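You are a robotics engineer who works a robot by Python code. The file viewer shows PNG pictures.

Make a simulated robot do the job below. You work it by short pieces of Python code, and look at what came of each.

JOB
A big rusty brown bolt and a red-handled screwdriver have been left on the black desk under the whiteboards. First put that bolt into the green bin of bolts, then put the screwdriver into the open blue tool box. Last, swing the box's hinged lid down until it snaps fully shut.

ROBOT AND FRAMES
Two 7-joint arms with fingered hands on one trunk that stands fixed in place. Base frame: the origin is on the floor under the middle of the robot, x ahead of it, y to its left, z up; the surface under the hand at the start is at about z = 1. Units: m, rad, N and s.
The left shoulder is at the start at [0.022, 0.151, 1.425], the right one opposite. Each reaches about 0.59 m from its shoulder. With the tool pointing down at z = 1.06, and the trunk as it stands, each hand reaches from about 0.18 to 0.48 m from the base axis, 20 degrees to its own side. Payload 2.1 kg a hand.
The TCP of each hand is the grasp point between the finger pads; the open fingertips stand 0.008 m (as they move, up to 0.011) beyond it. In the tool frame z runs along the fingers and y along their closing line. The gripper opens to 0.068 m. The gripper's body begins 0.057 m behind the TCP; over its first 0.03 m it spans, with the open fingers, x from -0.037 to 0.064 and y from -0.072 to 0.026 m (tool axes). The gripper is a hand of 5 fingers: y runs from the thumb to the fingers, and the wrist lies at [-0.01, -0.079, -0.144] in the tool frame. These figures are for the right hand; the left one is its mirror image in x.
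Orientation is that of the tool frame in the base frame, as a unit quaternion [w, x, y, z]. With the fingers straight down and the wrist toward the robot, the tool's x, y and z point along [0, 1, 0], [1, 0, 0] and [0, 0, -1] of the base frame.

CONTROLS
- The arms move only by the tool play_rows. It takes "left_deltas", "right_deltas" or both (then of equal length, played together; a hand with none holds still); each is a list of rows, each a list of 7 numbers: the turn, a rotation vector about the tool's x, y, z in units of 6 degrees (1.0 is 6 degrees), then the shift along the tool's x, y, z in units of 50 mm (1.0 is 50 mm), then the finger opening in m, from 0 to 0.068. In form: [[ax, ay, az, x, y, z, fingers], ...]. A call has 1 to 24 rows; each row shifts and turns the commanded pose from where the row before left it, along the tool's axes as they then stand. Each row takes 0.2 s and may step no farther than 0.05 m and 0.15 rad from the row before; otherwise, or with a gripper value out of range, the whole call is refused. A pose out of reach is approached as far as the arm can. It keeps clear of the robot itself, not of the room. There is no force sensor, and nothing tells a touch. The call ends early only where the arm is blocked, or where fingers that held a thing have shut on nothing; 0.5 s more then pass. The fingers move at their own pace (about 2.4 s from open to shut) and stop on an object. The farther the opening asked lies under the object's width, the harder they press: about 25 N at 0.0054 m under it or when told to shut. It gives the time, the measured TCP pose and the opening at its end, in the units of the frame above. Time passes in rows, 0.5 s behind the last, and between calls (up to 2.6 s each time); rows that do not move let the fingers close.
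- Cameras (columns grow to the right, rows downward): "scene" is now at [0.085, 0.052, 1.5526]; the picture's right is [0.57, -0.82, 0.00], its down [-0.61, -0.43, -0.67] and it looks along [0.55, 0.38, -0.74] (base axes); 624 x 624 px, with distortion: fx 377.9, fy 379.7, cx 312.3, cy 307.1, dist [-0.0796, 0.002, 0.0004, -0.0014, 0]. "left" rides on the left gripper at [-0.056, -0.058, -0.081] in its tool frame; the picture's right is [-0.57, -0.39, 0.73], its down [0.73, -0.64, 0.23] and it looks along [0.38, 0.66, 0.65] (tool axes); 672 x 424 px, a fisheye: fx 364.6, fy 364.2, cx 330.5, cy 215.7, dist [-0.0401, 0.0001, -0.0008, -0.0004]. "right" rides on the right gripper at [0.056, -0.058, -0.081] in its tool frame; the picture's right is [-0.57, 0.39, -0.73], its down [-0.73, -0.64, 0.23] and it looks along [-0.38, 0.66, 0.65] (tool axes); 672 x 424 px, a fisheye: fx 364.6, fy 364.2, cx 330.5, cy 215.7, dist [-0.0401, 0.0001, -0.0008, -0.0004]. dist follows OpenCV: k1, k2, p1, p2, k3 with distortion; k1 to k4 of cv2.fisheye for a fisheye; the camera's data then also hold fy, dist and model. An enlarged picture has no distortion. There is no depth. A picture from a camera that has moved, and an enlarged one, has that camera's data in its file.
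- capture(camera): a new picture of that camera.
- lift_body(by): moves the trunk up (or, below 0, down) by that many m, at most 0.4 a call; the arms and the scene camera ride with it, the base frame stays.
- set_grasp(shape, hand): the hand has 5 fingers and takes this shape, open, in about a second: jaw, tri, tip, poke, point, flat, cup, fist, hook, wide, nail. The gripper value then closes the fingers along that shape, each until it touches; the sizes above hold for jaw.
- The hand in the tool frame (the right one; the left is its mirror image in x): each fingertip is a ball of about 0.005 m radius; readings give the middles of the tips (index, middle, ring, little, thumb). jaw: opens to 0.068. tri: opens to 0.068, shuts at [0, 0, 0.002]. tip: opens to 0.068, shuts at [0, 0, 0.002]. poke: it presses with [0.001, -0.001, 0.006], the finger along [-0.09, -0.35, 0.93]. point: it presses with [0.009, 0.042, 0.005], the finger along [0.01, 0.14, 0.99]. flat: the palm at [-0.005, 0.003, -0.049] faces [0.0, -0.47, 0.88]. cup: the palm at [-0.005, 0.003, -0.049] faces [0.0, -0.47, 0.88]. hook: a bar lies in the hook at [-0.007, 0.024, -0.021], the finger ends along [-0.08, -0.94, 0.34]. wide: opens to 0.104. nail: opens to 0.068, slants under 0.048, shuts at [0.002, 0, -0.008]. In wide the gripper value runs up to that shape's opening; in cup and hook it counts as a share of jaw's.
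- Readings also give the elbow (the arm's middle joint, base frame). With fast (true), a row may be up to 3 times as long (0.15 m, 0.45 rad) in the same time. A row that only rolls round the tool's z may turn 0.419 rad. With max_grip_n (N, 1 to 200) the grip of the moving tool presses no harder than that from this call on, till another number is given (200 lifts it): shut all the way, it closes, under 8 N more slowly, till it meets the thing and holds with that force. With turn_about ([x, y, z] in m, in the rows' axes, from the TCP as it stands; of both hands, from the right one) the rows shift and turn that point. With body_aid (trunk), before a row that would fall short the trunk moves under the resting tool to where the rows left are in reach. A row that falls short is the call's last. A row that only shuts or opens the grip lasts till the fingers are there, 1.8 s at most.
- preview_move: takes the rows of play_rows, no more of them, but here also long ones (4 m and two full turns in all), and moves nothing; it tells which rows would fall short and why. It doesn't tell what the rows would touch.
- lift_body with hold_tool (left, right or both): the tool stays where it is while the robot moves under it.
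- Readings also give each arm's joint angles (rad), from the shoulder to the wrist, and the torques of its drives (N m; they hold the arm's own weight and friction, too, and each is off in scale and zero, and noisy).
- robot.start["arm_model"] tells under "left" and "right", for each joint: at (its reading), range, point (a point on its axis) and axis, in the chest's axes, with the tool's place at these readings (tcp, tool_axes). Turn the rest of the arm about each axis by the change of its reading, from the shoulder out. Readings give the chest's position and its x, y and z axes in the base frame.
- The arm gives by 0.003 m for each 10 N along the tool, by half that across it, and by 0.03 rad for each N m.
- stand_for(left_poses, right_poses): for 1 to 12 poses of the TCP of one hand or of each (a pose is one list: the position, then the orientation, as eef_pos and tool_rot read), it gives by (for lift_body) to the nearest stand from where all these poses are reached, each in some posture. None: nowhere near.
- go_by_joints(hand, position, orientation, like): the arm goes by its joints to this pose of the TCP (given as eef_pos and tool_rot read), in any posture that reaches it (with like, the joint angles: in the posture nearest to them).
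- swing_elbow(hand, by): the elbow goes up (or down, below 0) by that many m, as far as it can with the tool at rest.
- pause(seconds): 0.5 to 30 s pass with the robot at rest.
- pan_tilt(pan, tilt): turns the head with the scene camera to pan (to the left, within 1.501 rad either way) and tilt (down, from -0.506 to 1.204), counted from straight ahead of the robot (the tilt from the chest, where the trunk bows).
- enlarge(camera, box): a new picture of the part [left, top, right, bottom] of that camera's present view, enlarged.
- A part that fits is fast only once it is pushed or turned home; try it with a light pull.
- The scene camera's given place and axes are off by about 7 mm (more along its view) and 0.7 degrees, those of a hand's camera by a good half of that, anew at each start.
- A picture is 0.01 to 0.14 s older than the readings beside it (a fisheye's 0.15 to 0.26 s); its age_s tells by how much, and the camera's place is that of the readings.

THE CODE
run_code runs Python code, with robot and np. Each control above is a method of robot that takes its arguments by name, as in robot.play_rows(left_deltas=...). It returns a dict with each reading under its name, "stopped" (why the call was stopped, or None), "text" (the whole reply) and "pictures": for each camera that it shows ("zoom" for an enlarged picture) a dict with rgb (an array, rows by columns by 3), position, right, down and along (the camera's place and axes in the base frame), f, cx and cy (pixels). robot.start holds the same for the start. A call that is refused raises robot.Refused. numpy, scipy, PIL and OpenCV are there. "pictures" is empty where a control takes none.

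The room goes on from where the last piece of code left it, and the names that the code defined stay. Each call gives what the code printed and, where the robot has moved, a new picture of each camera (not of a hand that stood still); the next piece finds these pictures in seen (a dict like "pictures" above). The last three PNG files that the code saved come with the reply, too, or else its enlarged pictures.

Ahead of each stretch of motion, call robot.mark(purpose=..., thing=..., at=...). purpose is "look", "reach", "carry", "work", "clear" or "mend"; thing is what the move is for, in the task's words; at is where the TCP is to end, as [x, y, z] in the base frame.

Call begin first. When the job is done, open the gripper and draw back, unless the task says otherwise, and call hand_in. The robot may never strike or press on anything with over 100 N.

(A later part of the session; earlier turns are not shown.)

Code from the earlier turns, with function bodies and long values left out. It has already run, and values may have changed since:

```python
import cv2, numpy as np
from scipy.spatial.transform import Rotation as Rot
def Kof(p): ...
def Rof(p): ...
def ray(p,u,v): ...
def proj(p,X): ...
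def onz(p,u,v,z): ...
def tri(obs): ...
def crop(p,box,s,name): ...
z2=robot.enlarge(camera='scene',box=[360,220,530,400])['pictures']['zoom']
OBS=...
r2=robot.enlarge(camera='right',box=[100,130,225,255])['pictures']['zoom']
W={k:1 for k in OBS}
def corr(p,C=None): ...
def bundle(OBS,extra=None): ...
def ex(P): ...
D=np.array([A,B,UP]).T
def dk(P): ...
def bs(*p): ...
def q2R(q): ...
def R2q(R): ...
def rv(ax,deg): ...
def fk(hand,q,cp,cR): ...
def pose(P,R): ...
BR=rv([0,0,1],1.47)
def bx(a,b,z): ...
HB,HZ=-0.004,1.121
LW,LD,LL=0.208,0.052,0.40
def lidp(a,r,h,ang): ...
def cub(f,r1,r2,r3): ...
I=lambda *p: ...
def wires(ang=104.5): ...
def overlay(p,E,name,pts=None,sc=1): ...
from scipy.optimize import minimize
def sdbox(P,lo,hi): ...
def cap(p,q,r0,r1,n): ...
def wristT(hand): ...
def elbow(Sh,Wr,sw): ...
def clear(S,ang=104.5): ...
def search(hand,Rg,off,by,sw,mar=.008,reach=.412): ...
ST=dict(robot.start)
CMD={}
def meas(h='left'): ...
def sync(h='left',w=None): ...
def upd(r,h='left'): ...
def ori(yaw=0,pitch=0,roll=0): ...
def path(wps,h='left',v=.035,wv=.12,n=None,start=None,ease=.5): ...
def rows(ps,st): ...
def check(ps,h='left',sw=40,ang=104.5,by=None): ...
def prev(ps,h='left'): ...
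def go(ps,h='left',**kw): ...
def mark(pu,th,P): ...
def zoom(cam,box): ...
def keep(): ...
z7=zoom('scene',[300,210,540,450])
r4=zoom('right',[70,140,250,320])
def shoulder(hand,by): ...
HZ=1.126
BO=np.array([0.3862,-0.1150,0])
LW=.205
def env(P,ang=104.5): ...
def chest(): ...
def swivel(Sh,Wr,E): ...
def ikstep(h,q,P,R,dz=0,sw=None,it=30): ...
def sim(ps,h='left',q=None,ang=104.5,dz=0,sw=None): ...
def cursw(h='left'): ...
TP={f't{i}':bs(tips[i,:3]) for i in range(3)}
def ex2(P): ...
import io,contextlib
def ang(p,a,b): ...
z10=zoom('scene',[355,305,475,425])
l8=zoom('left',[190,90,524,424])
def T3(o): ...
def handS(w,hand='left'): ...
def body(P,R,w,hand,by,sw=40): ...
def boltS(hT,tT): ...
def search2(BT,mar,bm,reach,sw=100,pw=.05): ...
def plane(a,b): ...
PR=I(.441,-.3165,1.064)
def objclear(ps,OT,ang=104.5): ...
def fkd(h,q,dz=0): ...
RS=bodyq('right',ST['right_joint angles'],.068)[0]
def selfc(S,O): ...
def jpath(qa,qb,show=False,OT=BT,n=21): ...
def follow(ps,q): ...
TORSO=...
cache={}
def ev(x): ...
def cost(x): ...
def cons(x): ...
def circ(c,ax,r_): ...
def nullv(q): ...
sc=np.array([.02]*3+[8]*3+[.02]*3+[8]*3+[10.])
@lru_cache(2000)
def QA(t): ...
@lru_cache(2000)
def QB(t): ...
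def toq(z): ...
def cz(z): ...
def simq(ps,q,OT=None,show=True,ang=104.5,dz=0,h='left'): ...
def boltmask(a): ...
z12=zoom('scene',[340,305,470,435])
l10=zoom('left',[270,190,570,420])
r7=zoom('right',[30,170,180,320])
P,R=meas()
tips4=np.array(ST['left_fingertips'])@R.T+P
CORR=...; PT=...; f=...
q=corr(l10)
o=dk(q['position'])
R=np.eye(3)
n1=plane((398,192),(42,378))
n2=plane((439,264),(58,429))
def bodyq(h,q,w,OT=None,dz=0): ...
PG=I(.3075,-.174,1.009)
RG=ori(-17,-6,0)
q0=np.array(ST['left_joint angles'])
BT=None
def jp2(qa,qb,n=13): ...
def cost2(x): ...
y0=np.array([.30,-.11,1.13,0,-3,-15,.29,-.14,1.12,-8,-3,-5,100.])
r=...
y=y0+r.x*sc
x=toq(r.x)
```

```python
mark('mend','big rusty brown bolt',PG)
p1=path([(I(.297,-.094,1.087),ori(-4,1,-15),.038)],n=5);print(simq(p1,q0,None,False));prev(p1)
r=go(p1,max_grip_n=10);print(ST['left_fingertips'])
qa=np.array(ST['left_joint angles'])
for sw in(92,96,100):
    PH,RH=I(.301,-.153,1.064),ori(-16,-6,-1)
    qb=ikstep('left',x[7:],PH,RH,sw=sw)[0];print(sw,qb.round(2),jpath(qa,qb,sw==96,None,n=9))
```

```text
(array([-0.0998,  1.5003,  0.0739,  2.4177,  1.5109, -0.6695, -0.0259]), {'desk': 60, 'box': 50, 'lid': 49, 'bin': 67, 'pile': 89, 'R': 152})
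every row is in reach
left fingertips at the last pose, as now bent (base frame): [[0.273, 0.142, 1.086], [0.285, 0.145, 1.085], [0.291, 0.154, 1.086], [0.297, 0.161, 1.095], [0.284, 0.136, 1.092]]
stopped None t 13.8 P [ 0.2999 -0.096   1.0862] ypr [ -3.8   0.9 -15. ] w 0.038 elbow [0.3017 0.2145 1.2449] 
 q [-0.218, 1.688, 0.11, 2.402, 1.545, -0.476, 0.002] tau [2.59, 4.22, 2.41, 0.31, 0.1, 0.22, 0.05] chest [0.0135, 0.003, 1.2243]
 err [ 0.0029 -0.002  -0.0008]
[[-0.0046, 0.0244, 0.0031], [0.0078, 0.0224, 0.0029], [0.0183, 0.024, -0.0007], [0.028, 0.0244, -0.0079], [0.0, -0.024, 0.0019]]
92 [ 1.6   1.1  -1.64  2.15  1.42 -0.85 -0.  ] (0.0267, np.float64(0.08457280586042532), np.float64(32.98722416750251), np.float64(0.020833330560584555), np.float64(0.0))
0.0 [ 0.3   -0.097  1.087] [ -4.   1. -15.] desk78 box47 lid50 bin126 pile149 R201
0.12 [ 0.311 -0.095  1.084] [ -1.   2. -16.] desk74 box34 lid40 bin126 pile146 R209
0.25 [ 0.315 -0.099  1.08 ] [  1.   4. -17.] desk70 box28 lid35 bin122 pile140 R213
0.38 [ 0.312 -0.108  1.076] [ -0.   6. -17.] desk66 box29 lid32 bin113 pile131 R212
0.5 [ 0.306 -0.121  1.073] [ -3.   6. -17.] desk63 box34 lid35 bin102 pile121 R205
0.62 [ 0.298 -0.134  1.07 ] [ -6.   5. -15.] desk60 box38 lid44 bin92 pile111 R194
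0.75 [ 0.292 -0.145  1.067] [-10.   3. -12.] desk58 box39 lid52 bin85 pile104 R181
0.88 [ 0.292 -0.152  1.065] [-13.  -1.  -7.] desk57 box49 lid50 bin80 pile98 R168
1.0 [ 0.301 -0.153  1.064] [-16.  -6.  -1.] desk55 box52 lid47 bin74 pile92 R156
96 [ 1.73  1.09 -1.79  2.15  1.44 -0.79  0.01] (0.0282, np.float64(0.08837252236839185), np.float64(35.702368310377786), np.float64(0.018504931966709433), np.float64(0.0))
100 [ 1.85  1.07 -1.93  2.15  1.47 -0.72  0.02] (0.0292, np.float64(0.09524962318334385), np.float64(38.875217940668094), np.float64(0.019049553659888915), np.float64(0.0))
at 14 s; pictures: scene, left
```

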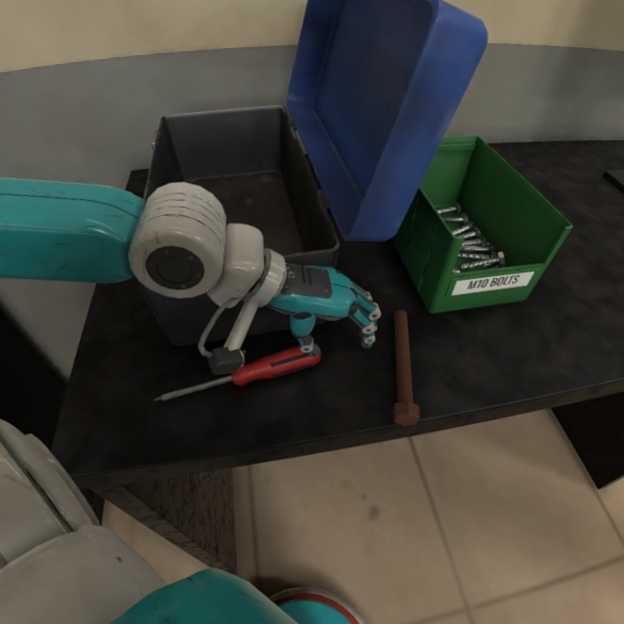

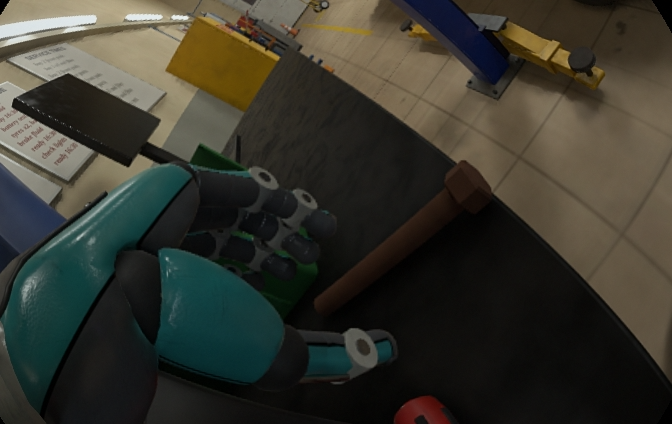

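```python
S5=keep();l11=zoom('left',[290,140,500,350])
PH=I(.299,-.155,1.066);qb=ikstep('left',x[7:],PH,RH,sw=102)[0];print(qb,jpath(qa,qb,False,None))
def gj(P,R,q,h='left'):
    r=robot.go_by_joints(hand=h,position=[float(v) for v in bs(P)],orientation=R2q(D@R),like=[float(v) for v in q]);CMD[h]=(P,R,CMD[h][2]);upd(r,h);return r
r=gj(PH,RH,qb);print(cursw());print(r['text'][:300])
l12=zoom('left',[250,120,554,424])
```

```text
[ 1.913   1.0509 -1.9926  2.1551  1.4734 -0.6954  0.0416] (0.0302, np.float64(0.10297567785004451), np.float64(41.62214199408126), np.float64(0.023566610834430804), np.float64(0.00015865868562014995))
stopped None t 17.0 P [ 0.299  -0.1547  1.0655] ypr [-16.2  -5.8  -1.3] w 0.0385 elbow [0.3434 0.127  1.2428] 
 q [1.826, 1.073, -1.892, 2.155, 1.459, -0.737, 0.023] tau [4.23, -0.78, 2.86, 0.1, -0.06, 0.08, 0.05] chest [0.0142, 0.002, 1.2254]
98.99327550869288
t: 17.0
left_eef_pos: [0.3208, 0.102, 1.0655]
left_tool_rot: [-0.002, 0.967, 0.248, 0.052]
left_gripper_width: 0.0385
left_shape: jaw
left_fingertips: [[-0.0048, 0.0227, 0.0035], [0.0078, 0.0224, 0.0029], [0.0183, 0.024, -0.0007], [0.0278, 0.026, -0.0078], [0.0, -0.024, 0.0019]]
left_joint angles: [
at 17 s; pictures: scene, left, 070_zoom.png, 072_zoom.png
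```

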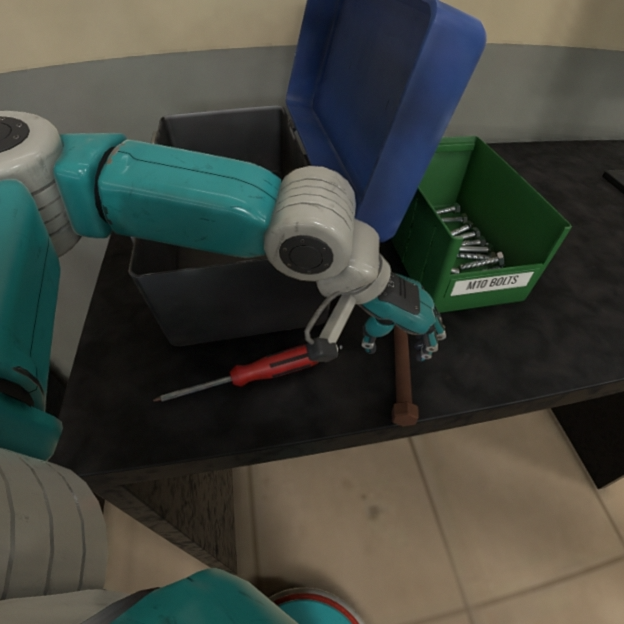

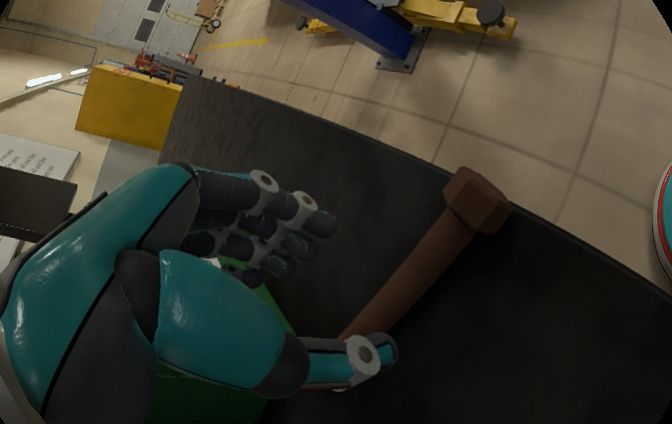

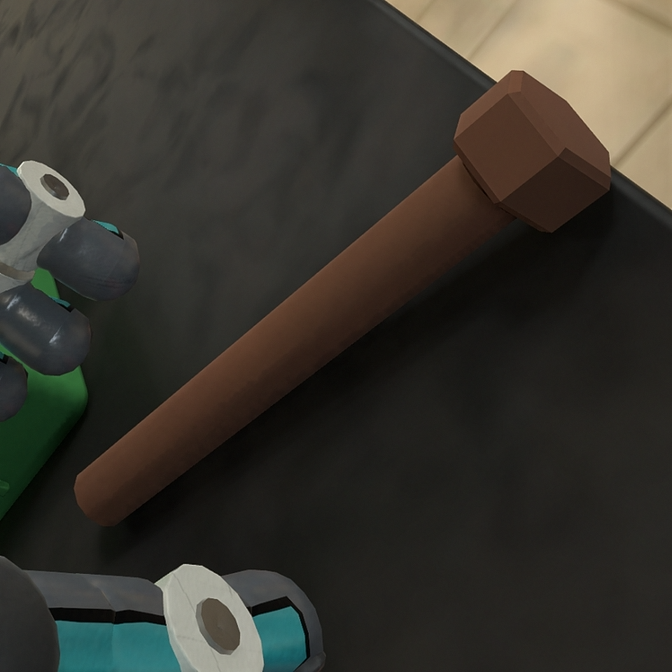

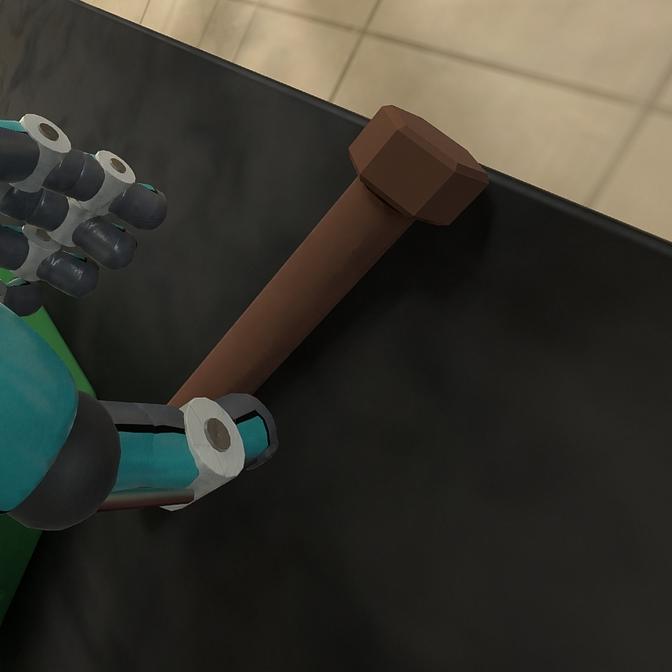

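```python
OBS['hx0']+=[(l11,512,94),(l12,398,127)];OBS['hx1']+=[(l11,457,143),(l12,359,173)];OBS['hx2']+=[(l11,558,156),(l12,454,171)]
OBS['head2']+=[(l11,532,151),(l12,418,165)];OBS['tip2']+=[(l11,97,499)]
with contextlib.redirect_stdout(io.StringIO()) as f: CORR,PT=bundle(OBS,ex2)
print([l for l in f.getvalue().replace('np.float64','').split('\n') if l[:2] in('hx','he','ti')]);print(CORR)
for k in ['bolt tip','bolt head','head2','tip2','hx0','sd tip','sd neck','sd end','strip0','strip1','label TL','label TR','bin FRt','bin FLt','bin FLb','desk NL','box NL']: print(k,dk(PT[k]))
def cyl(views,a0):
    M=[];b=[]
    for p,e1,e2 in views:
        q=corr(p);o=dk(q['position']);mid=dk(ray(q,*np.mean(e1+e2,0))[1])
        for e in(e1,e2):
            n=np.cross(dk(ray(q,*e[0])[1]),dk(ray(q,*e[1])[1]));n/=np.linalg.norm(n);n*=np.sign(n@mid)
            M.append([n[1],n[2],-1]);b.append(n@o-n[0]*a0)
    s_=np.linalg.lstsq(np.array(M),b,rcond=None)[0];return s_,np.array(M)@s_-b
V=[(l10,[(398,192),(42,378)],[(439,264),(58,429)]),(l11,[(456,154),(80,473)],[(516,218),(117,525)]),(l12,[(357,175),(170,400)],[(414,219),(254,394)])]
for a0 in(.27,.3075,.37):print(a0,cyl(V,a0))
```

```text
['hx0 [0.2926 0.0624 1.026 ] [(2.8), (1.1), (1.0), (1.0), (21.9)]', 'hx1 [0.3031 0.0679 1.0254] [(7.7), (1.1), (3.8), (1.5), (23.1)]', 'hx2 [0.2871 0.073  1.0199] [(7.8), (1.3), (0.6), (0.8), (24.5)]', 'head2 [0.2972 0.0652 1.0129] [(7.0), (0.7), (3.1), (1.2), (24.7)]', 'tip2 [0.4173 0.1277 1.0098] [(1.5), (4.2), (1.1)]']
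{'scene': array([-0.002 ,  0.0096,  0.0037,  0.0072, -0.0094, -0.0052]), 'left': array([0.0151, 0.0004, 0.004 , 0.0011, 0.0008, 0.0088]), 'right': array([-0.0022, -0.0021,  0.0062,  0.0019, -0.002 ,  0.0086])}
bolt tip [ 0.3936 -0.1951  1.0082]
bolt head [ 0.2575 -0.1909  1.0128]
head2 [ 0.2563 -0.1641  1.0129]
tip2 [ 0.3853 -0.2048  1.0098]
hx0 [ 0.251  -0.1628  1.026 ]
sd tip [0.3177 0.0869 1.0095]
sd neck [0.3306 0.0046 1.0106]
sd end [ 0.3456 -0.0936  1.0094]
strip0 [ 0.3318 -0.038   1.0215]
strip1 [ 0.3381 -0.0807  1.0218]
label TL [ 0.3825 -0.2637  1.0584]
label TR [ 0.3817 -0.3688  1.0582]
bin FRt [ 0.3834 -0.3879  1.1233]
bin FLt [ 0.3849 -0.245   1.1204]
bin FLb [ 0.3878 -0.2497  0.9957]
desk NL [0.2564 0.193  0.9945]
box NL [0.3892 0.0796 1.1201]
0.27 (array([-0.168 ,  1.0127,  0.0078]), array([ 0.0005, -0.0006,  0.0005, -0.0005, -0.001 ,  0.0011]))
0.3075 (array([-0.18  ,  1.0114,  0.0079]), array([ 0.0004, -0.0005,  0.0004, -0.0005, -0.0007,  0.001 ]))
0.37 (array([-0.1999,  1.0093,  0.008 ]), array([ 0.0002, -0.0004,  0.0001, -0.0004, -0.0003,  0.0008]))
at 17 s; pictures: none, as the robot has not moved
```

```python
L12={k:OBS[k].pop() for k in('hx0','hx1','hx2','head2')}
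with contextlib.redirect_stdout(io.StringIO()) as f: CORR,PT=bundle(OBS,ex2)
print([l for l in f.getvalue().replace('np.float64','').split('\n') if l[:2] in('hx','he','ti')]);print(CORR)
for k in ['bolt tip','bolt head','head2','tip2','hx0','sd tip','sd neck','sd end','strip0','strip1','label TL','label TR','bin FRt','bin FLt','bin FLb','desk NL','box NL']: print(k,dk(PT[k]))
for a0 in(.27,.3075,.37):print(a0,cyl(V[:2],a0))
q=corr(l12);o=dk(q['position']);R=np.eye(3)
for k,(p,u,v) in L12.items():
    d=dk(ray(q,u,v)[1]);X=dk(PT[k]);print(k,o+d*((X-o)@d)-X)
n1=plane(*V[2][1]);n2=plane(*V[2][2])
for rad in(.0075,.0078,.008):print(rad,np.linalg.solve(np.array([n1,n2,[1,0,0]]),[n1@o-rad,n2@o+rad,.3075]))
P,R=meas();tips=np.c_[np.array(ST['left_fingertips'])@R.T+P,np.full(5,.005)]
z13=zoom('scene',[320,295,455,430]);overlay(z13,[(dk(PT['head2']),dk(PT['tip2']))],'o1.png',np.vstack([tips,np.r_[P+R@[-.056,-.058,-.081],.001],np.r_[dk(PT['hx0']),.001]]))
r8=zoom('right',[10,170,160,320]);overlay(r8,[(dk(PT['head2']),dk(PT['tip2']))],'o2.png',np.vstack([tips,np.r_[P+R@[-.056,-.058,-.081],.001],np.r_[dk(PT['hx0']),.001]]))
overlay(l12,[(dk(PT['head2']),dk(PT['tip2']))],'o3.png',tips)
print(fkd('left',ST['left_joint angles'])[0]-P, l12['position'], seen['left']['position'], bs(P+R@[-.056,-.058,-.081]))
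```

```text
['hx0 [0.2915 0.065  1.025 ] [(1.5), (1.1), (1.3), (2.2)]', 'hx1 [0.3012 0.0705 1.0248] [(1.5), (0.4), (2.8), (7.7)]', 'hx2 [0.2854 0.0757 1.0188] [(2.3), (0.4), (1.2), (4.8)]', 'head2 [0.2956 0.0678 1.012 ] [(2.4), (0.9), (2.9), (5.9)]', 'tip2 [0.4158 0.1309 1.0089] [(2.4), (4.1), (1.7)]']
{'scene': array([-0.0022,  0.0079,  0.0016,  0.0046, -0.0092, -0.0048]), 'left': array([ 0.0126, -0.0017,  0.0013,  0.0023,  0.0035,  0.008 ]), 'right': array([-0.0001, -0.003 ,  0.0041, -0.0006, -0.0025,  0.0072])}
bolt tip [ 0.3938 -0.1915  1.0088]
bolt head [ 0.2585 -0.1881  1.0126]
head2 [ 0.2569 -0.1611  1.012 ]
tip2 [ 0.3865 -0.2015  1.0089]
hx0 [ 0.2521 -0.1601  1.025 ]
sd tip [0.3169 0.0894 1.0106]
sd neck [0.3301 0.0075 1.0116]
sd end [ 0.3457 -0.0904  1.0103]
strip0 [ 0.3315 -0.0349  1.0224]
strip1 [ 0.338  -0.0775  1.0225]
label TL [ 0.3833 -0.2602  1.0582]
label TR [ 0.3829 -0.3653  1.058 ]
bin FRt [ 0.3845 -0.3842  1.1231]
bin FLt [ 0.3854 -0.2414  1.1209]
bin FLb [ 0.3883 -0.2459  0.9969]
desk NL [0.2557 0.1949 0.9959]
box NL [0.3882 0.0824 1.1215]
0.27 (array([-0.1656,  1.0117,  0.0078]), array([-0., -0.,  0.,  0.]))
0.3075 (array([-0.1773,  1.0104,  0.0078]), array([ 0.,  0., -0., -0.]))
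0.37 (array([-0.1968,  1.0081,  0.0079]), array([ 0.,  0., -0., -0.]))
hx0 [ 0.0038  0.0001 -0.0001]
hx1 [ 0.0047 -0.0002  0.0006]
hx2 [ 0.0045 -0.0001  0.0001]
head2 [ 0.0047  0.0006 -0.0002]
0.0075 [ 0.3075 -0.1715  1.0178]
0.0078 [ 0.3075 -0.1744  1.0131]
0.008 [ 0.3075 -0.1764  1.01  ]
[ 0.0006 -0.0009  0.0012] [0.2365 0.1227 1.1397] [0.2365 0.1227 1.1397] [0.2361 0.1236 1.1391]
at 17 s; pictures: o1.png, o2.png, o3.png
```

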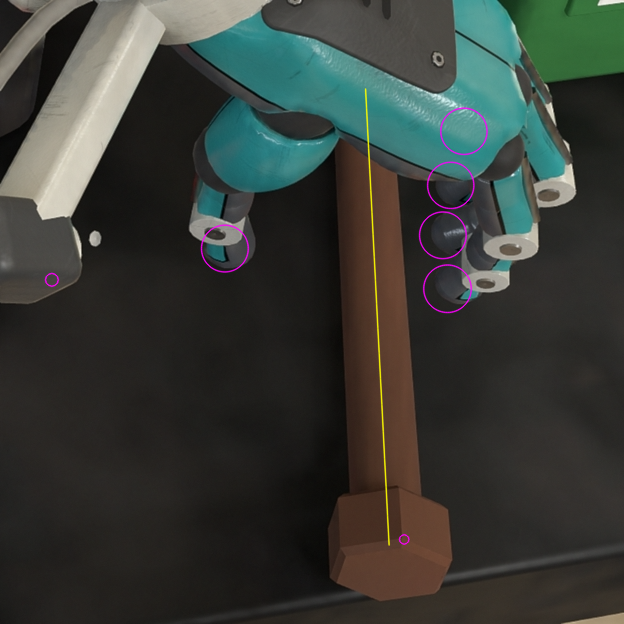

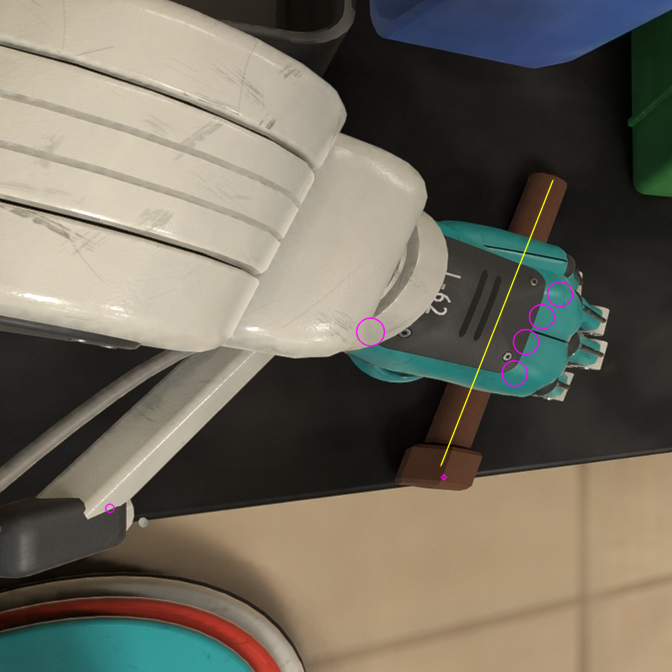

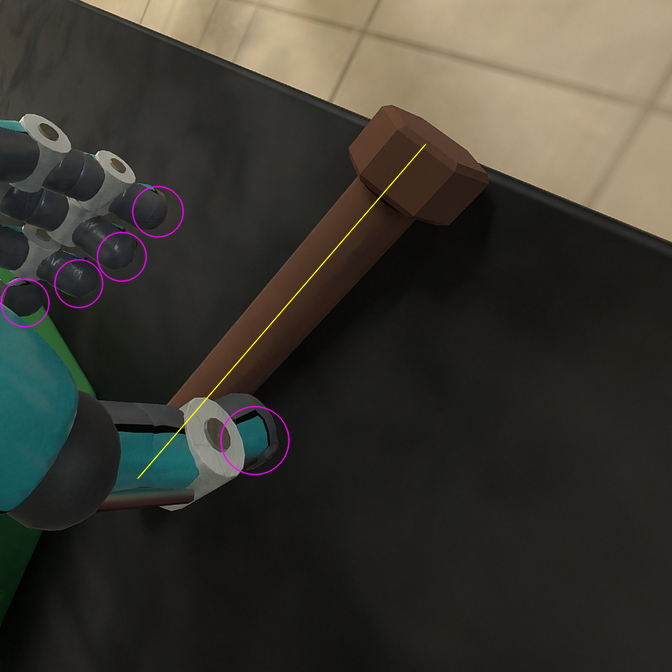

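```python
ZT=.999
PG=I(.313,-.1775,1.0075);RG=ori(-17.5,-4,0)
pb=path([(PG+[-.001,.002,.026],RG,.036),(PG,RG,.034)],n=5);print(simq(pb,ST['left_joint angles'],None,False));prev(pb)
r=go(pb);print(ST['left_fingertips'])
l13=zoom('left',[190,85,529,424]);z14=zoom('scene',[340,305,470,435])
```

```text
(array([ 1.6502,  0.9187, -1.9457,  1.9054,  1.4747, -0.5875, -0.1154]), {'desk': 0, 'box': 14, 'lid': 17, 'bin': 47, 'pile': 47, 'R': 156})
every row is in reach
left fingertips at the last pose, as now bent (base frame): [[0.354, 0.074, 1.004], [0.365, 0.079, 1.005], [0.374, 0.083, 1.009], [0.383, 0.085, 1.018], [0.336, 0.117, 1.006]]
stopped None t 18.5 P [ 0.312  -0.1762  1.0073] ypr [-17.6  -3.8  -0.1] w 0.0343 elbow [0.3449 0.0914 1.2233] 
 q [1.674, 0.916, -1.97, 1.906, 1.489, -0.576, -0.119] tau [4.48, -0.37, 1.92, 0.03, 0.05, 0.05, 0.01] chest [0.0146, 0.002, 1.2242]
 err [-0.001   0.0013 -0.0002]
[[-0.0043, 0.0221, 0.0021], [0.008, 0.0214, 0.0019], [0.018, 0.0217, 0.0002], [0.028, 0.0243, -0.0079], [0.0, -0.022, 0.0021]]
at 19 s; pictures: scene, left, 078_zoom.png, 079_zoom.png
```

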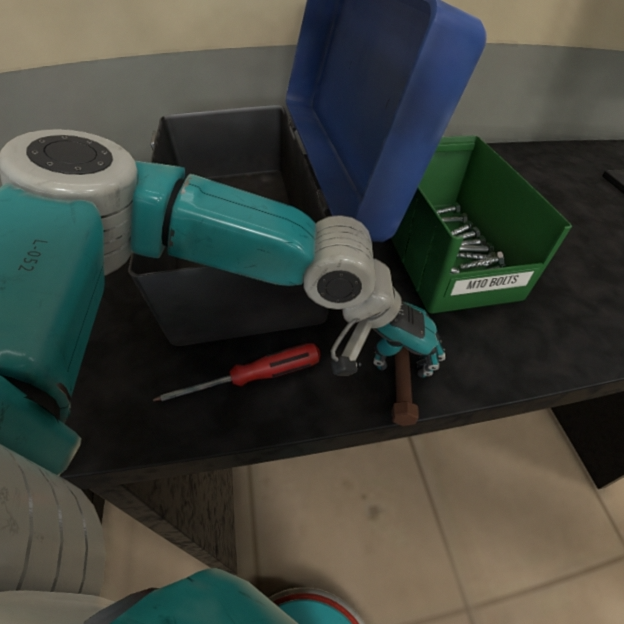

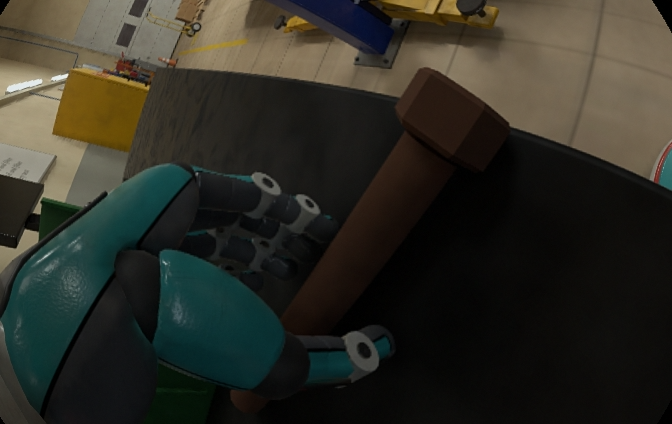

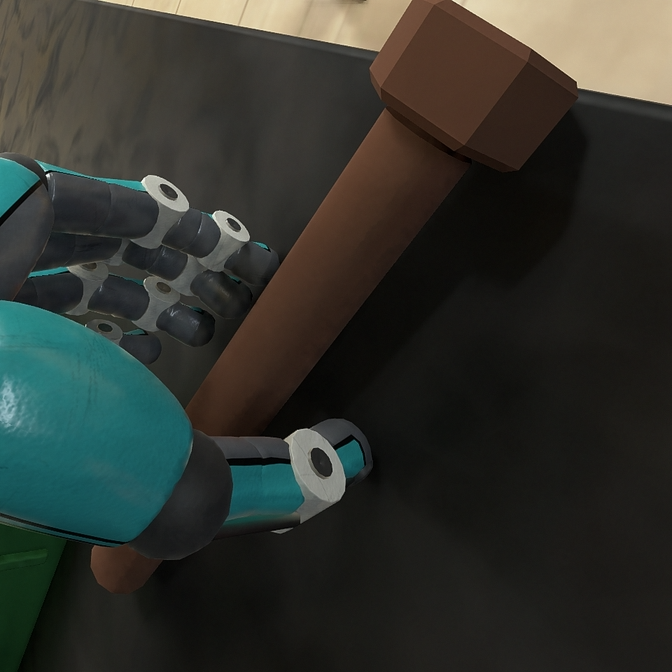

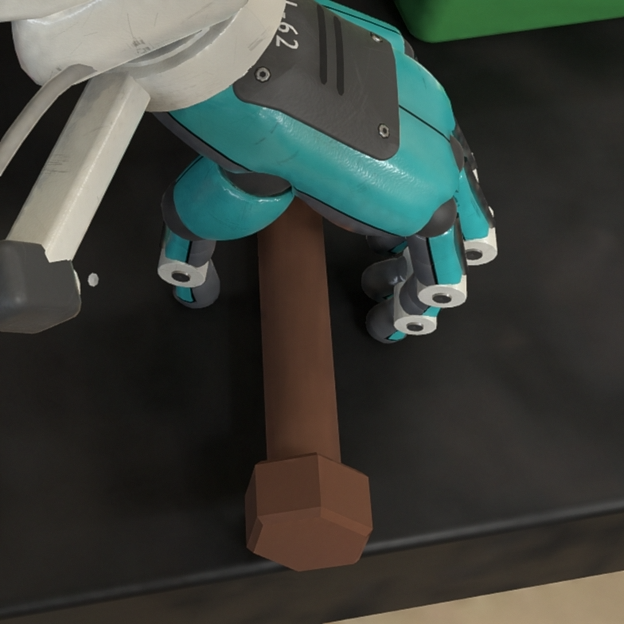

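```python
r=go([(PG,RG,0.)],max_grip_n=10);print(ST['left_fingertips'])
l14=zoom('left',[190,60,554,424]);z15=zoom('scene',[340,305,470,435])
```

```text
stopped None t 20.8 P [ 0.3115 -0.1764  1.0077] ypr [-17.6  -3.8  -0.1] w 0.0084 elbow [0.3449 0.0914 1.2233] 
 q [1.676, 0.916, -1.97, 1.906, 1.492, -0.576, -0.12] tau [4.5, 0.43, 1.83, -0.24, -0.15, -0.2, -0.05] chest [0.0137, 0.0005, 1.2246]
 err [-0.0015  0.0011  0.0002]
[[-0.0033, 0.0075, 0.0027], [0.0071, 0.0068, 0.0014], [0.0175, 0.0085, -0.0002], [0.0279, 0.0012, -0.0073], [-0.0007, -0.0113, 0.002]]
at 21 s; pictures: scene, left, 082_zoom.png, 083_zoom.png
```

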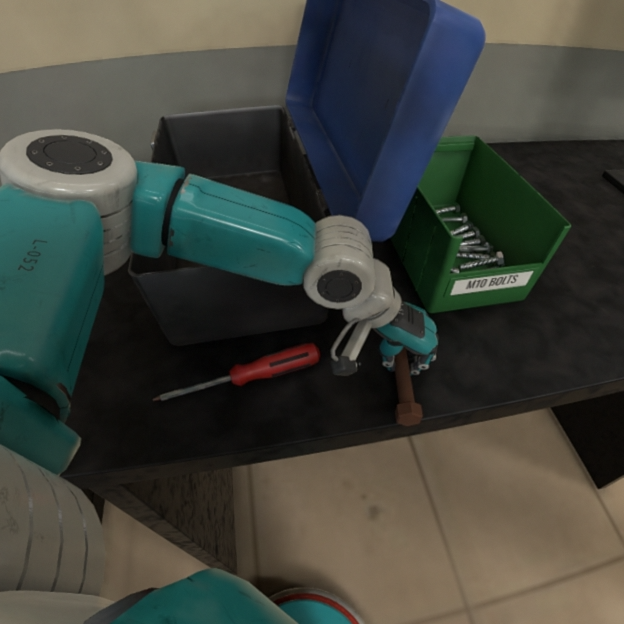

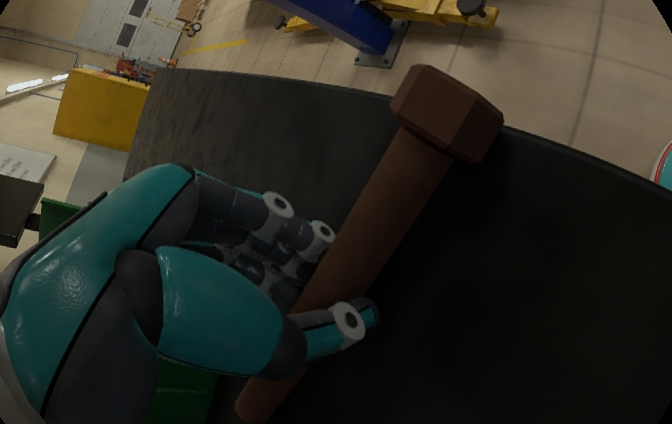

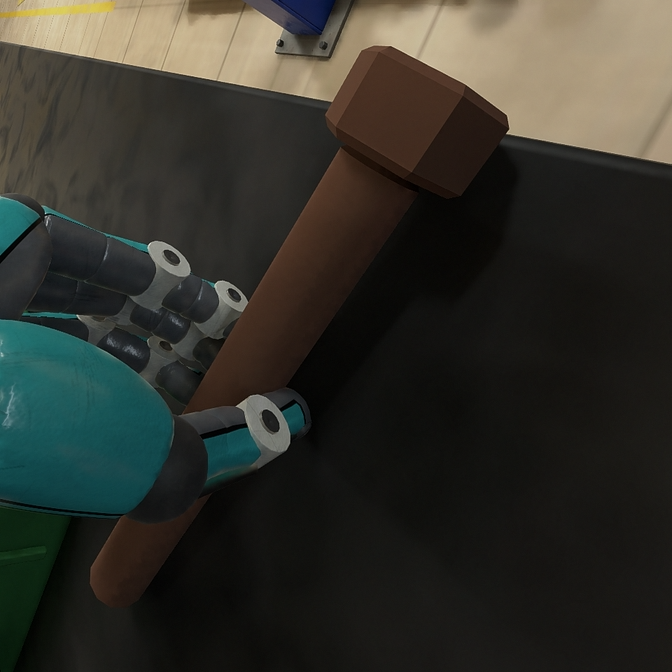

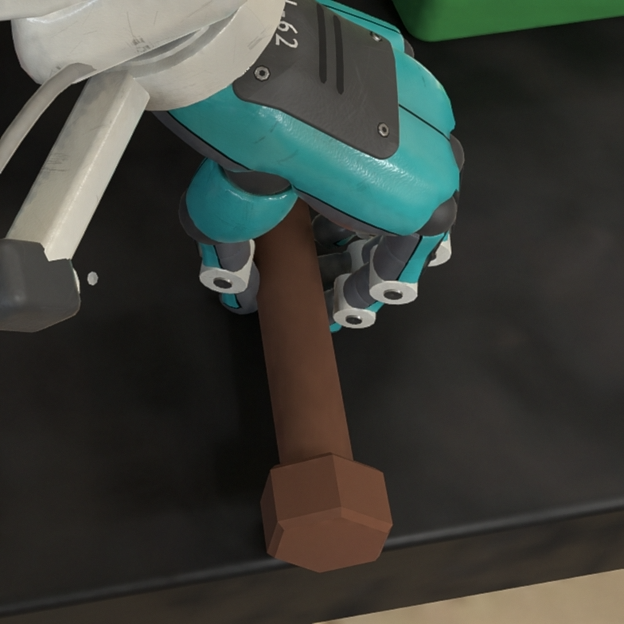

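```python
m0=boltmask(robot.capture(camera='left')['pictures']['left']['rgb'].astype(float))
mark('carry','big rusty brown bolt',PR)
r=go(path([(PG+[-.002,-.003,.03],ori(-15,-4,0),0.)],n=4));print(ST['left_fingertips'])
print(m0,boltmask(robot.capture(camera='left')['pictures']['left']['rgb'].astype(float)))
l15=zoom('left',[190,60,554,424]);z16=zoom('scene',[340,295,470,425]);r9=zoom('right',[30,170,180,320])
```

```text
stopped None t 22.1 P [ 0.3097 -0.1797  1.0369] ypr [-15.1  -3.9   0. ] w 0.0069 elbow [0.3495 0.0932 1.2326] 
 q [1.752, 0.929, -1.93, 1.962, 1.487, -0.661, -0.016] tau [5.9, -0.5, 3.09, 0.11, 0.0, 0.35, 0.04] chest [0.0156, 0.0011, 1.2243]
 err [-0.0013  0.0008 -0.0006]
[[-0.0048, 0.0039, 0.0011], [0.0069, 0.0058, 0.0017], [0.0186, 0.0071, 0.0001], [0.0281, 0.0006, -0.0083], [-0.0004, -0.0115, 0.0017]]
[(array([393.7, 173.9]), np.int32(12220)), (array([249.5, 399.2]), np.int32(895))] [(array([374.6, 159.6]), np.int32(12817)), (array([265.8, 402. ]), np.int32(973))]
at 22 s; pictures: scene, left, 088_zoom.png, 089_zoom.png, 090_zoom.png
```

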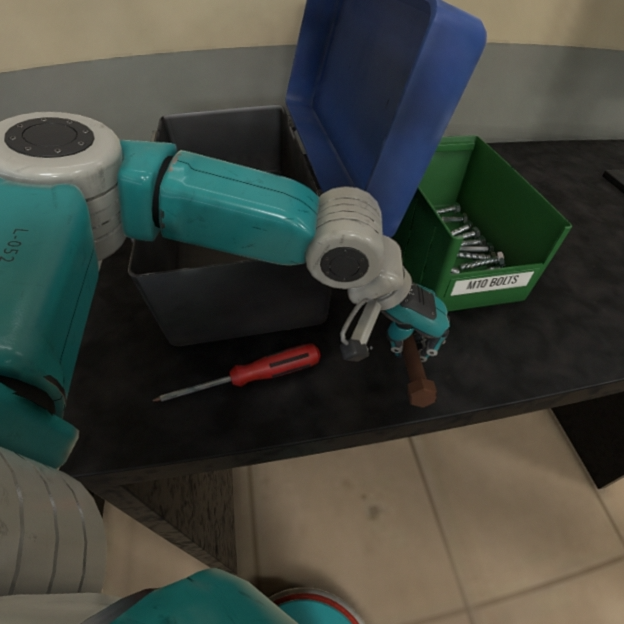

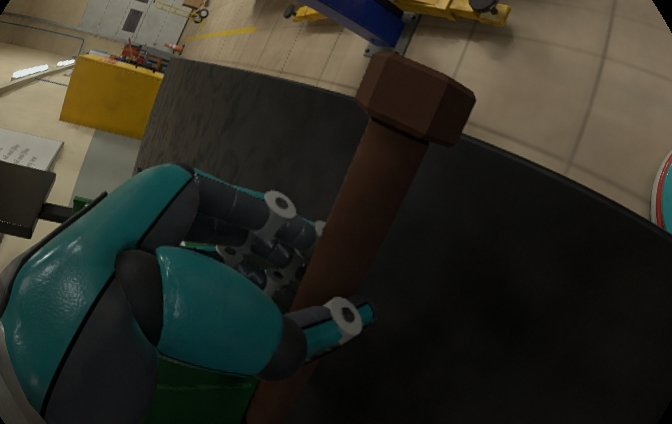

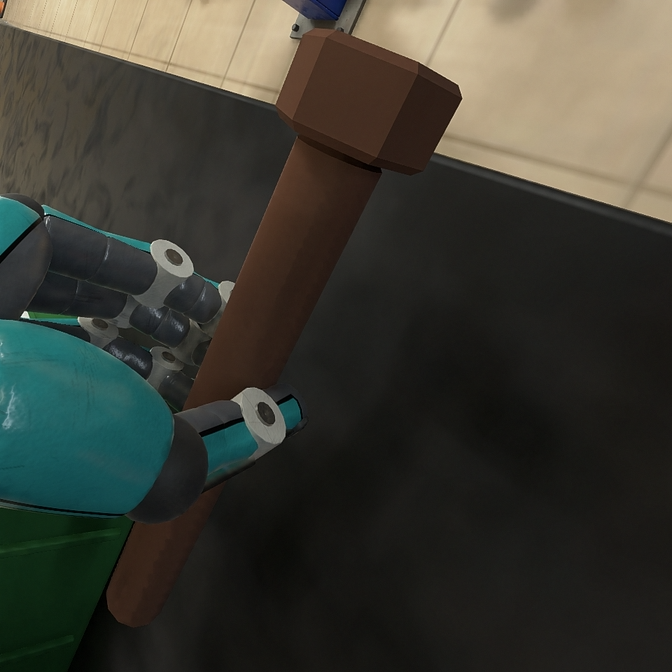

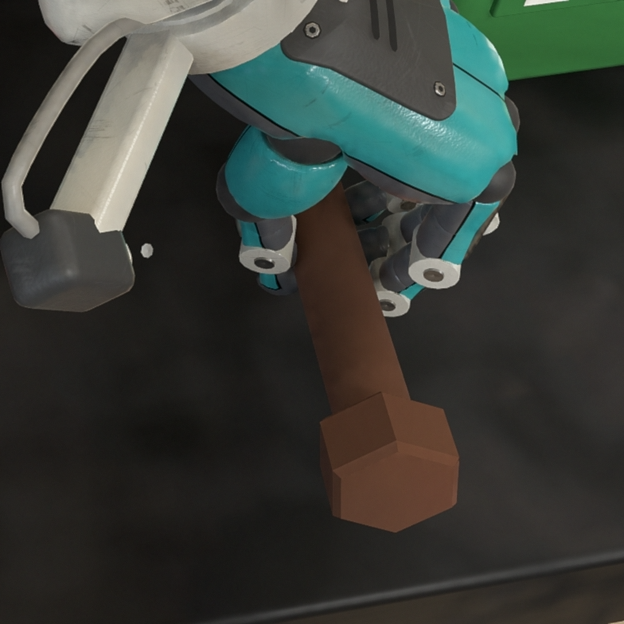

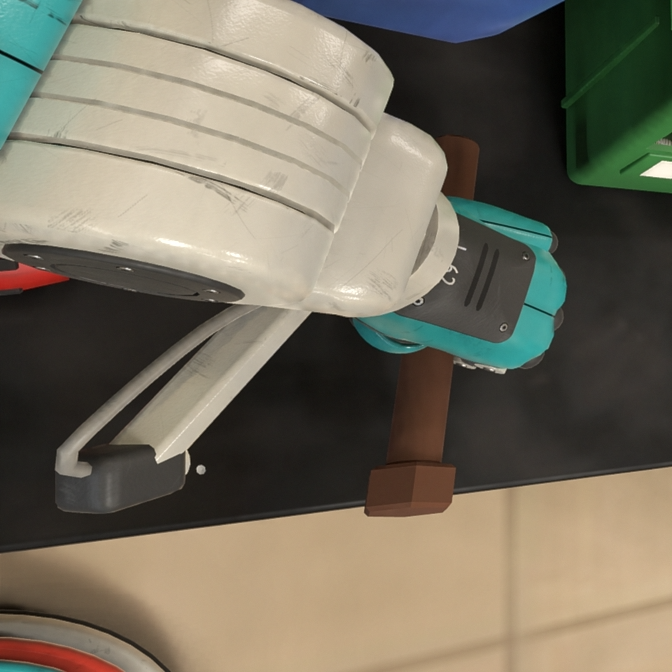

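```python
P,R=meas()
h2,e1=T3([(z16,389,462),(l15,368,101),(r9,411,489)]);t2,e2=T3([(l15,132,603),(r9,459,143)])
hT=R.T@(h2-P);tT=R.T@(t2-P);print(h2,t2,e1,e2,np.linalg.norm(h2-t2));print(hT,tT,hT+(tT-hT)*(-hT[0]/(tT-hT)[0]))
BL,BRr,BF=-.239,-.386,.382
def env(P,ang=104.5):
    o={};zr=1.125
    o['desk']=sdbox(P,(.2485,-1.2,ZT-.04),(.846,.2013,ZT))
    Q=(P-BO)@BR
    o['box']=np.min([sdbox(Q,(0,0,ZT),(.004,.206,zr)),sdbox(Q,(0,0,ZT),(.4,.004,zr)),sdbox(Q,(0,.202,ZT),(.4,.206,zr)),sdbox(Q,(.394,0,ZT),(.4,.206,zr))],0)
    t=np.radians(ang);y=Q[:,1]-HB;z=Q[:,2]-HZ
    L=np.c_[Q[:,0],y*np.cos(t)+z*np.sin(t),-y*np.sin(t)+z*np.cos(t)]
    o['lid']=sdbox(L,(0,.004,0),(LL,.004+LW,LD))
    l,r_,f=BL,BRr,BF
    o['bin']=np.min([sdbox(P,(f,l-.004,ZT),(.62,l,zr)),sdbox(P,(f,r_,ZT),(.62,r_+.004,zr)),sdbox(P,(f,r_,ZT),(f+.005,l,1.069)),sdbox(P,(f,l-.015,ZT),(f+.005,l,zr)),sdbox(P,(f,r_,ZT),(f+.005,r_+.014,zr)),sdbox(P,(.61,r_,ZT),(.62,l,zr))],0)
    o['pile']=sdbox(P,(f,r_,ZT),(.62,l,1.03))
    return o
for nm,o in {'pile1':[(z2,361,417),(r2,459,388),(z7,512,128),(r4,626,141)],'pile2':[(z2,257,433),(r2,326,358),(z7,408,151),(r4,519,117)],'pile3':[(z2,244,381),(r2,337,292),(r4,528,61)],'lipR':[(z2,461,461),(r2,530,493)]}.items(): print(nm,T3(o))
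BT=boltS(hT,tT)
def search3(BT,mar,bm,reach,sw=100,pw=.05):
    best=None;com=BT[-1,:3]+.4*(BT[-2,:3]-BT[-1,:3])
    def parts(x):
        P=x[:3]*.1+[.44,-.31,1.07];R=ori(*np.degrees(x[3:]));S,L=body(P,R,.03,'left',-.2,sw);return P,R,S,L,np.c_[BT[:,:3]@R.T+P,BT[:,3]]
    def con(x):
        P,R,S,L,Bs=parts(x);e=env(S[:,:3]);return 10*np.concatenate([np.min(list(e.values()),0)-S[:,3]-mar,[reach-L],Bs[:,0]-Bs[:,3]-BF-.006-bm,Bs[:,1]-Bs[:,3]-BRr-.006-bm,BL-.005-bm-Bs[:,1]-Bs[:,3],Bs[:,2]-Bs[:,3]-1.037,.7-abs(x[4:5])])
    def f(x): P,R,*_=parts(x);return (P+R@com)[2]*10+pw*x[4]**2
    for y0 in(.4,.8):
      for p0 in(-.3,0,.2):
        r=minimize(f,[0,0,.2,y0,p0,-.3],constraints={'type':'ineq','fun':con},method='SLSQP',options={'maxiter':60})
        if con(r.x).min()>-.005 and(best is None or r.fun<best.fun): best=r
    P,R,S,L,Bs=parts(best.x);print(mar,bm,reach,'P',P,np.degrees(best.x[3:]).round(0),'com',(P+R@com)[2].round(3),'head',Bs[-1,:3],'tip',Bs[-2,:3],'L',round(L,3),clear(S))
for mar,bm,reach in((.008,.006,.412),(.012,.008,.412),(.012,.008,.416),(.015,.012,.415)): search3(BT,mar,bm,reach)
```

```text
[ 0.2563 -0.1709  1.0509] [ 0.3887 -0.1893  1.0333] [0.0016, 0.0011, 0.0025] [0.0003, 0.0003] 0.13486970133746495
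[-0.0528  0.0054 -0.0177] [ 0.0783 -0.0114  0.009 ] [ 0.     -0.0013 -0.0069]
pile1 (array([ 0.442 , -0.364 ,  1.0297]), [0.0003, 0.0011, 0.0005, 0.0016])
pile2 (array([ 0.4556, -0.3172,  1.0079]), [0.0003, 0.0001, 0.0001, 0.0001])
pile3 (array([ 0.4815, -0.3173,  1.0205]), [0.0002, 0.0002, 0.0003])
lipR (array([ 0.3861, -0.3761,  1.0659]), [0.0, 0.0])
0.008 0.006 0.412 P [ 0.4455 -0.3176  1.0541] [ 47. -22. -14.] com 1.06 head [ 0.4085 -0.3595  1.0515] tip [ 0.4885 -0.258   1.0721] L 0.412 {'desk': 0.0439, 'box': 0.0759, 'lid': 0.0352, 'bin': 0.008, 'pile': 0.0129}
0.012 0.008 0.412 P [ 0.4482 -0.317   1.0598] [ 46. -28. -15.] com 1.065 head [ 0.4105 -0.3575  1.0515] tip [ 0.4911 -0.26    1.0851] L 0.412 {'desk': 0.0494, 'box': 0.0793, 'lid': 0.0407, 'bin': 0.012, 'pile': 0.0184}
0.012 0.008 0.416 P [ 0.4486 -0.317   1.0574] [ 45. -25. -11.] com 1.063 head [ 0.4105 -0.3575  1.0515] tip [ 0.493 -0.26   1.08 ] L 0.416 {'desk': 0.0479, 'box': 0.0815, 'lid': 0.0369, 'bin': 0.012, 'pile': 0.0169}
0.015 0.012 0.415 P [ 0.4537 -0.3161  1.0654] [ 42. -34. -13.] com 1.07 head [ 0.4145 -0.3535  1.0515] tip [ 0.4979 -0.264   1.0979] L 0.415 {'desk': 0.0559, 'box': 0.0834, 'lid': 0.0418, 'bin': 0.015, 'pile': 0.0249}
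at 22 s; pictures: none, as the robot has not moved
```

```python
PR=I(.450,-.3165,1.061);RR=ori(42,-26,-12)
wp0=np.array([[.305,-.215,1.10,-8,-12,-3],[.345,-.295,1.135,12,-20,-8],[.43,-.316,1.125,33,-24,-11]]);wsc=np.array([.02]*3+[8]*3)
def mk(z,n=22):
    Wp=wp0+z.reshape(-1,6)*wsc;return path([(w[:3],ori(*w[3:]),0.) for w in Wp]+[(PR,RR,0.)],n=n)
def pc_(z):
    ps=mk(z);c=0
    for p,r,w in ps:
        S,L=body(p,r,.012,'left',-.2,100);S=np.vstack([S,np.c_[BT[:,:3]@r.T+p,BT[:,3]]]);e=np.min(list(env(S[:,:3]).values()),0)-S[:,3]
        c+=(max(0,.028-e[:-13].min())**2+max(0,.028-e[-13:].min())**2+max(0,L-.412)**2*20)*1e3
    Ps=np.array([p for p,r,w in ps]);return c+np.linalg.norm(np.diff(Ps,axis=0),axis=1).sum()*5+.02*(z**2).sum()
r=minimize(pc_,np.zeros(18),method='L-BFGS-B',options={'maxiter':25,'eps':1e-3});print(r.fun,(wp0+r.x.reshape(-1,6)*wsc).round(3));zc=r.x
pc=mk(zc,17);simq(pc,ST['left_joint angles'],BT);prev(pc)
```

```text
3.7311580297295976 [[  0.289  -0.207   1.111  -3.716 -22.767  -1.979]
 [  0.352  -0.28    1.15    4.69  -25.148 -12.64 ]
 [  0.447  -0.304   1.145  35.977 -40.946  -6.108]]
[ 0.305 -0.181  1.046] q [ 1.79  0.93 -1.93  2.04  1.36 -0.7   0.14] sw 102 E [0.347 0.091 1.241] desk38 box49 lid36 bin43 pile45 R159 
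[ 0.299 -0.183  1.058] q [ 1.83  0.92 -1.92  2.12  1.22 -0.77  0.31] sw 102 E [0.346 0.089 1.247] desk50 box66 lid50 bin44 pile54 R141 
[ 0.293 -0.187  1.073] q [ 1.87  0.88 -1.9   2.19  1.11 -0.87  0.47] sw 102 E [0.345 0.081 1.255] desk64 box68 lid34 bin44 pile67 R121 
[ 0.29  -0.194  1.09 ] q [ 1.91  0.83 -1.87  2.22  1.04 -0.98  0.59] sw 102 E [0.344 0.07  1.264] desk77 box73 lid26 bin42 pile83 R98 
[ 0.289 -0.205  1.107] q [ 1.94  0.77 -1.84  2.22  1.01 -1.05  0.67] sw 103 E [0.341 0.059 1.273] desk91 box80 lid29 bin36 pile100 R79 
[ 0.296 -0.222  1.124] q [ 1.96  0.72 -1.81  2.14  1.01 -1.05  0.67] sw 103 E [0.338 0.05  1.279] desk106 box95 lid33 bin27 pile110 R68 
[ 0.318 -0.251  1.139] q [ 1.95  0.68 -1.8   1.98  1.01 -0.97  0.61] sw 102 E [0.336 0.04  1.279] desk120 box99 lid48 bin26 pile118 R60 
[ 0.343 -0.275  1.149] q [ 1.93  0.62 -1.79  1.8   1.02 -0.89  0.54] sw 102 E [0.334 0.028 1.278] desk130 box98 lid49 bin32 pile116 R52 
[ 0.362 -0.284  1.15 ] q [ 1.92  0.59 -1.8   1.69  1.02 -0.87  0.51] sw 103 E [0.332 0.02  1.277] desk130 box98 lid36 bin30 pile113 R54 
[ 0.382 -0.289  1.15 ] q [ 1.92  0.53 -1.81  1.57  1.01 -0.91  0.51] sw 104 E [0.328 0.008 1.278] desk128 box100 lid30 bin28 pile109 R57 
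[ 0.402 -0.293  1.149] q [ 1.91  0.44 -1.84  1.44  1.   -0.99  0.52] sw 106 E [ 0.32  -0.009  1.279] desk124 box104 lid28 bin33 pile98 R61 
[ 0.42  -0.296  1.149] q [ 1.9   0.34 -1.87  1.27  0.99 -1.06  0.52] sw 108 E [ 0.309 -0.029  1.278] desk120 box108 lid29 bin40 pile89 R62 
[ 0.435 -0.299  1.148] q [ 1.88  0.22 -1.9   1.07  0.99 -1.12  0.51] sw 111 E [ 0.296 -0.051  1.273] desk115 box111 lid32 bin31 pile84 R62 
[ 0.445 -0.302  1.146] q [ 1.84  0.11 -1.92  0.88  0.99 -1.15  0.48] sw 112 E [ 0.281 -0.069  1.265] desk112 box113 lid36 bin27 pile81 R63 
[ 0.448 -0.306  1.142] q [ 1.81  0.05 -1.92  0.75  0.99 -1.14  0.49] sw 112 E [ 0.271 -0.081  1.258] desk108 box114 lid40 bin24 pile77 R64 
[ 0.449 -0.31   1.121] q [ 1.76  0.04 -1.92  0.72  0.97 -1.1   0.56] sw 111 E [ 0.272 -0.082  1.247] desk90 box106 lid37 bin20 pile59 R72 
[ 0.45  -0.313  1.096] q [ 1.7   0.06 -1.92  0.73  0.94 -1.03  0.66] sw 110 E [ 0.276 -0.08   1.234] desk69 box95 lid32 bin10 pile38 R84 
[ 0.45  -0.315  1.075] q [ 1.65  0.08 -1.92  0.73  0.92 -0.97  0.73] sw 110 E [ 0.279 -0.078  1.224] desk52 box84 lid28 bin8 pile21 R95 
[ 0.45  -0.316  1.061] q [ 1.62  0.09 -1.92  0.73  0.9  -0.92  0.78] sw 109 E [ 0.28  -0.076  1.217] desk41 box75 lid25 bin8 pile10 R102 
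every row is in reach
left fingertips at the last pose, as now bent (base frame): [[0.546, 0.09, 1.058], [0.549, 0.1, 1.064], [0.55, 0.11, 1.071], [0.542, 0.115, 1.082], [0.532, 0.097, 1.057]]
at 22 s; pictures: scene
```

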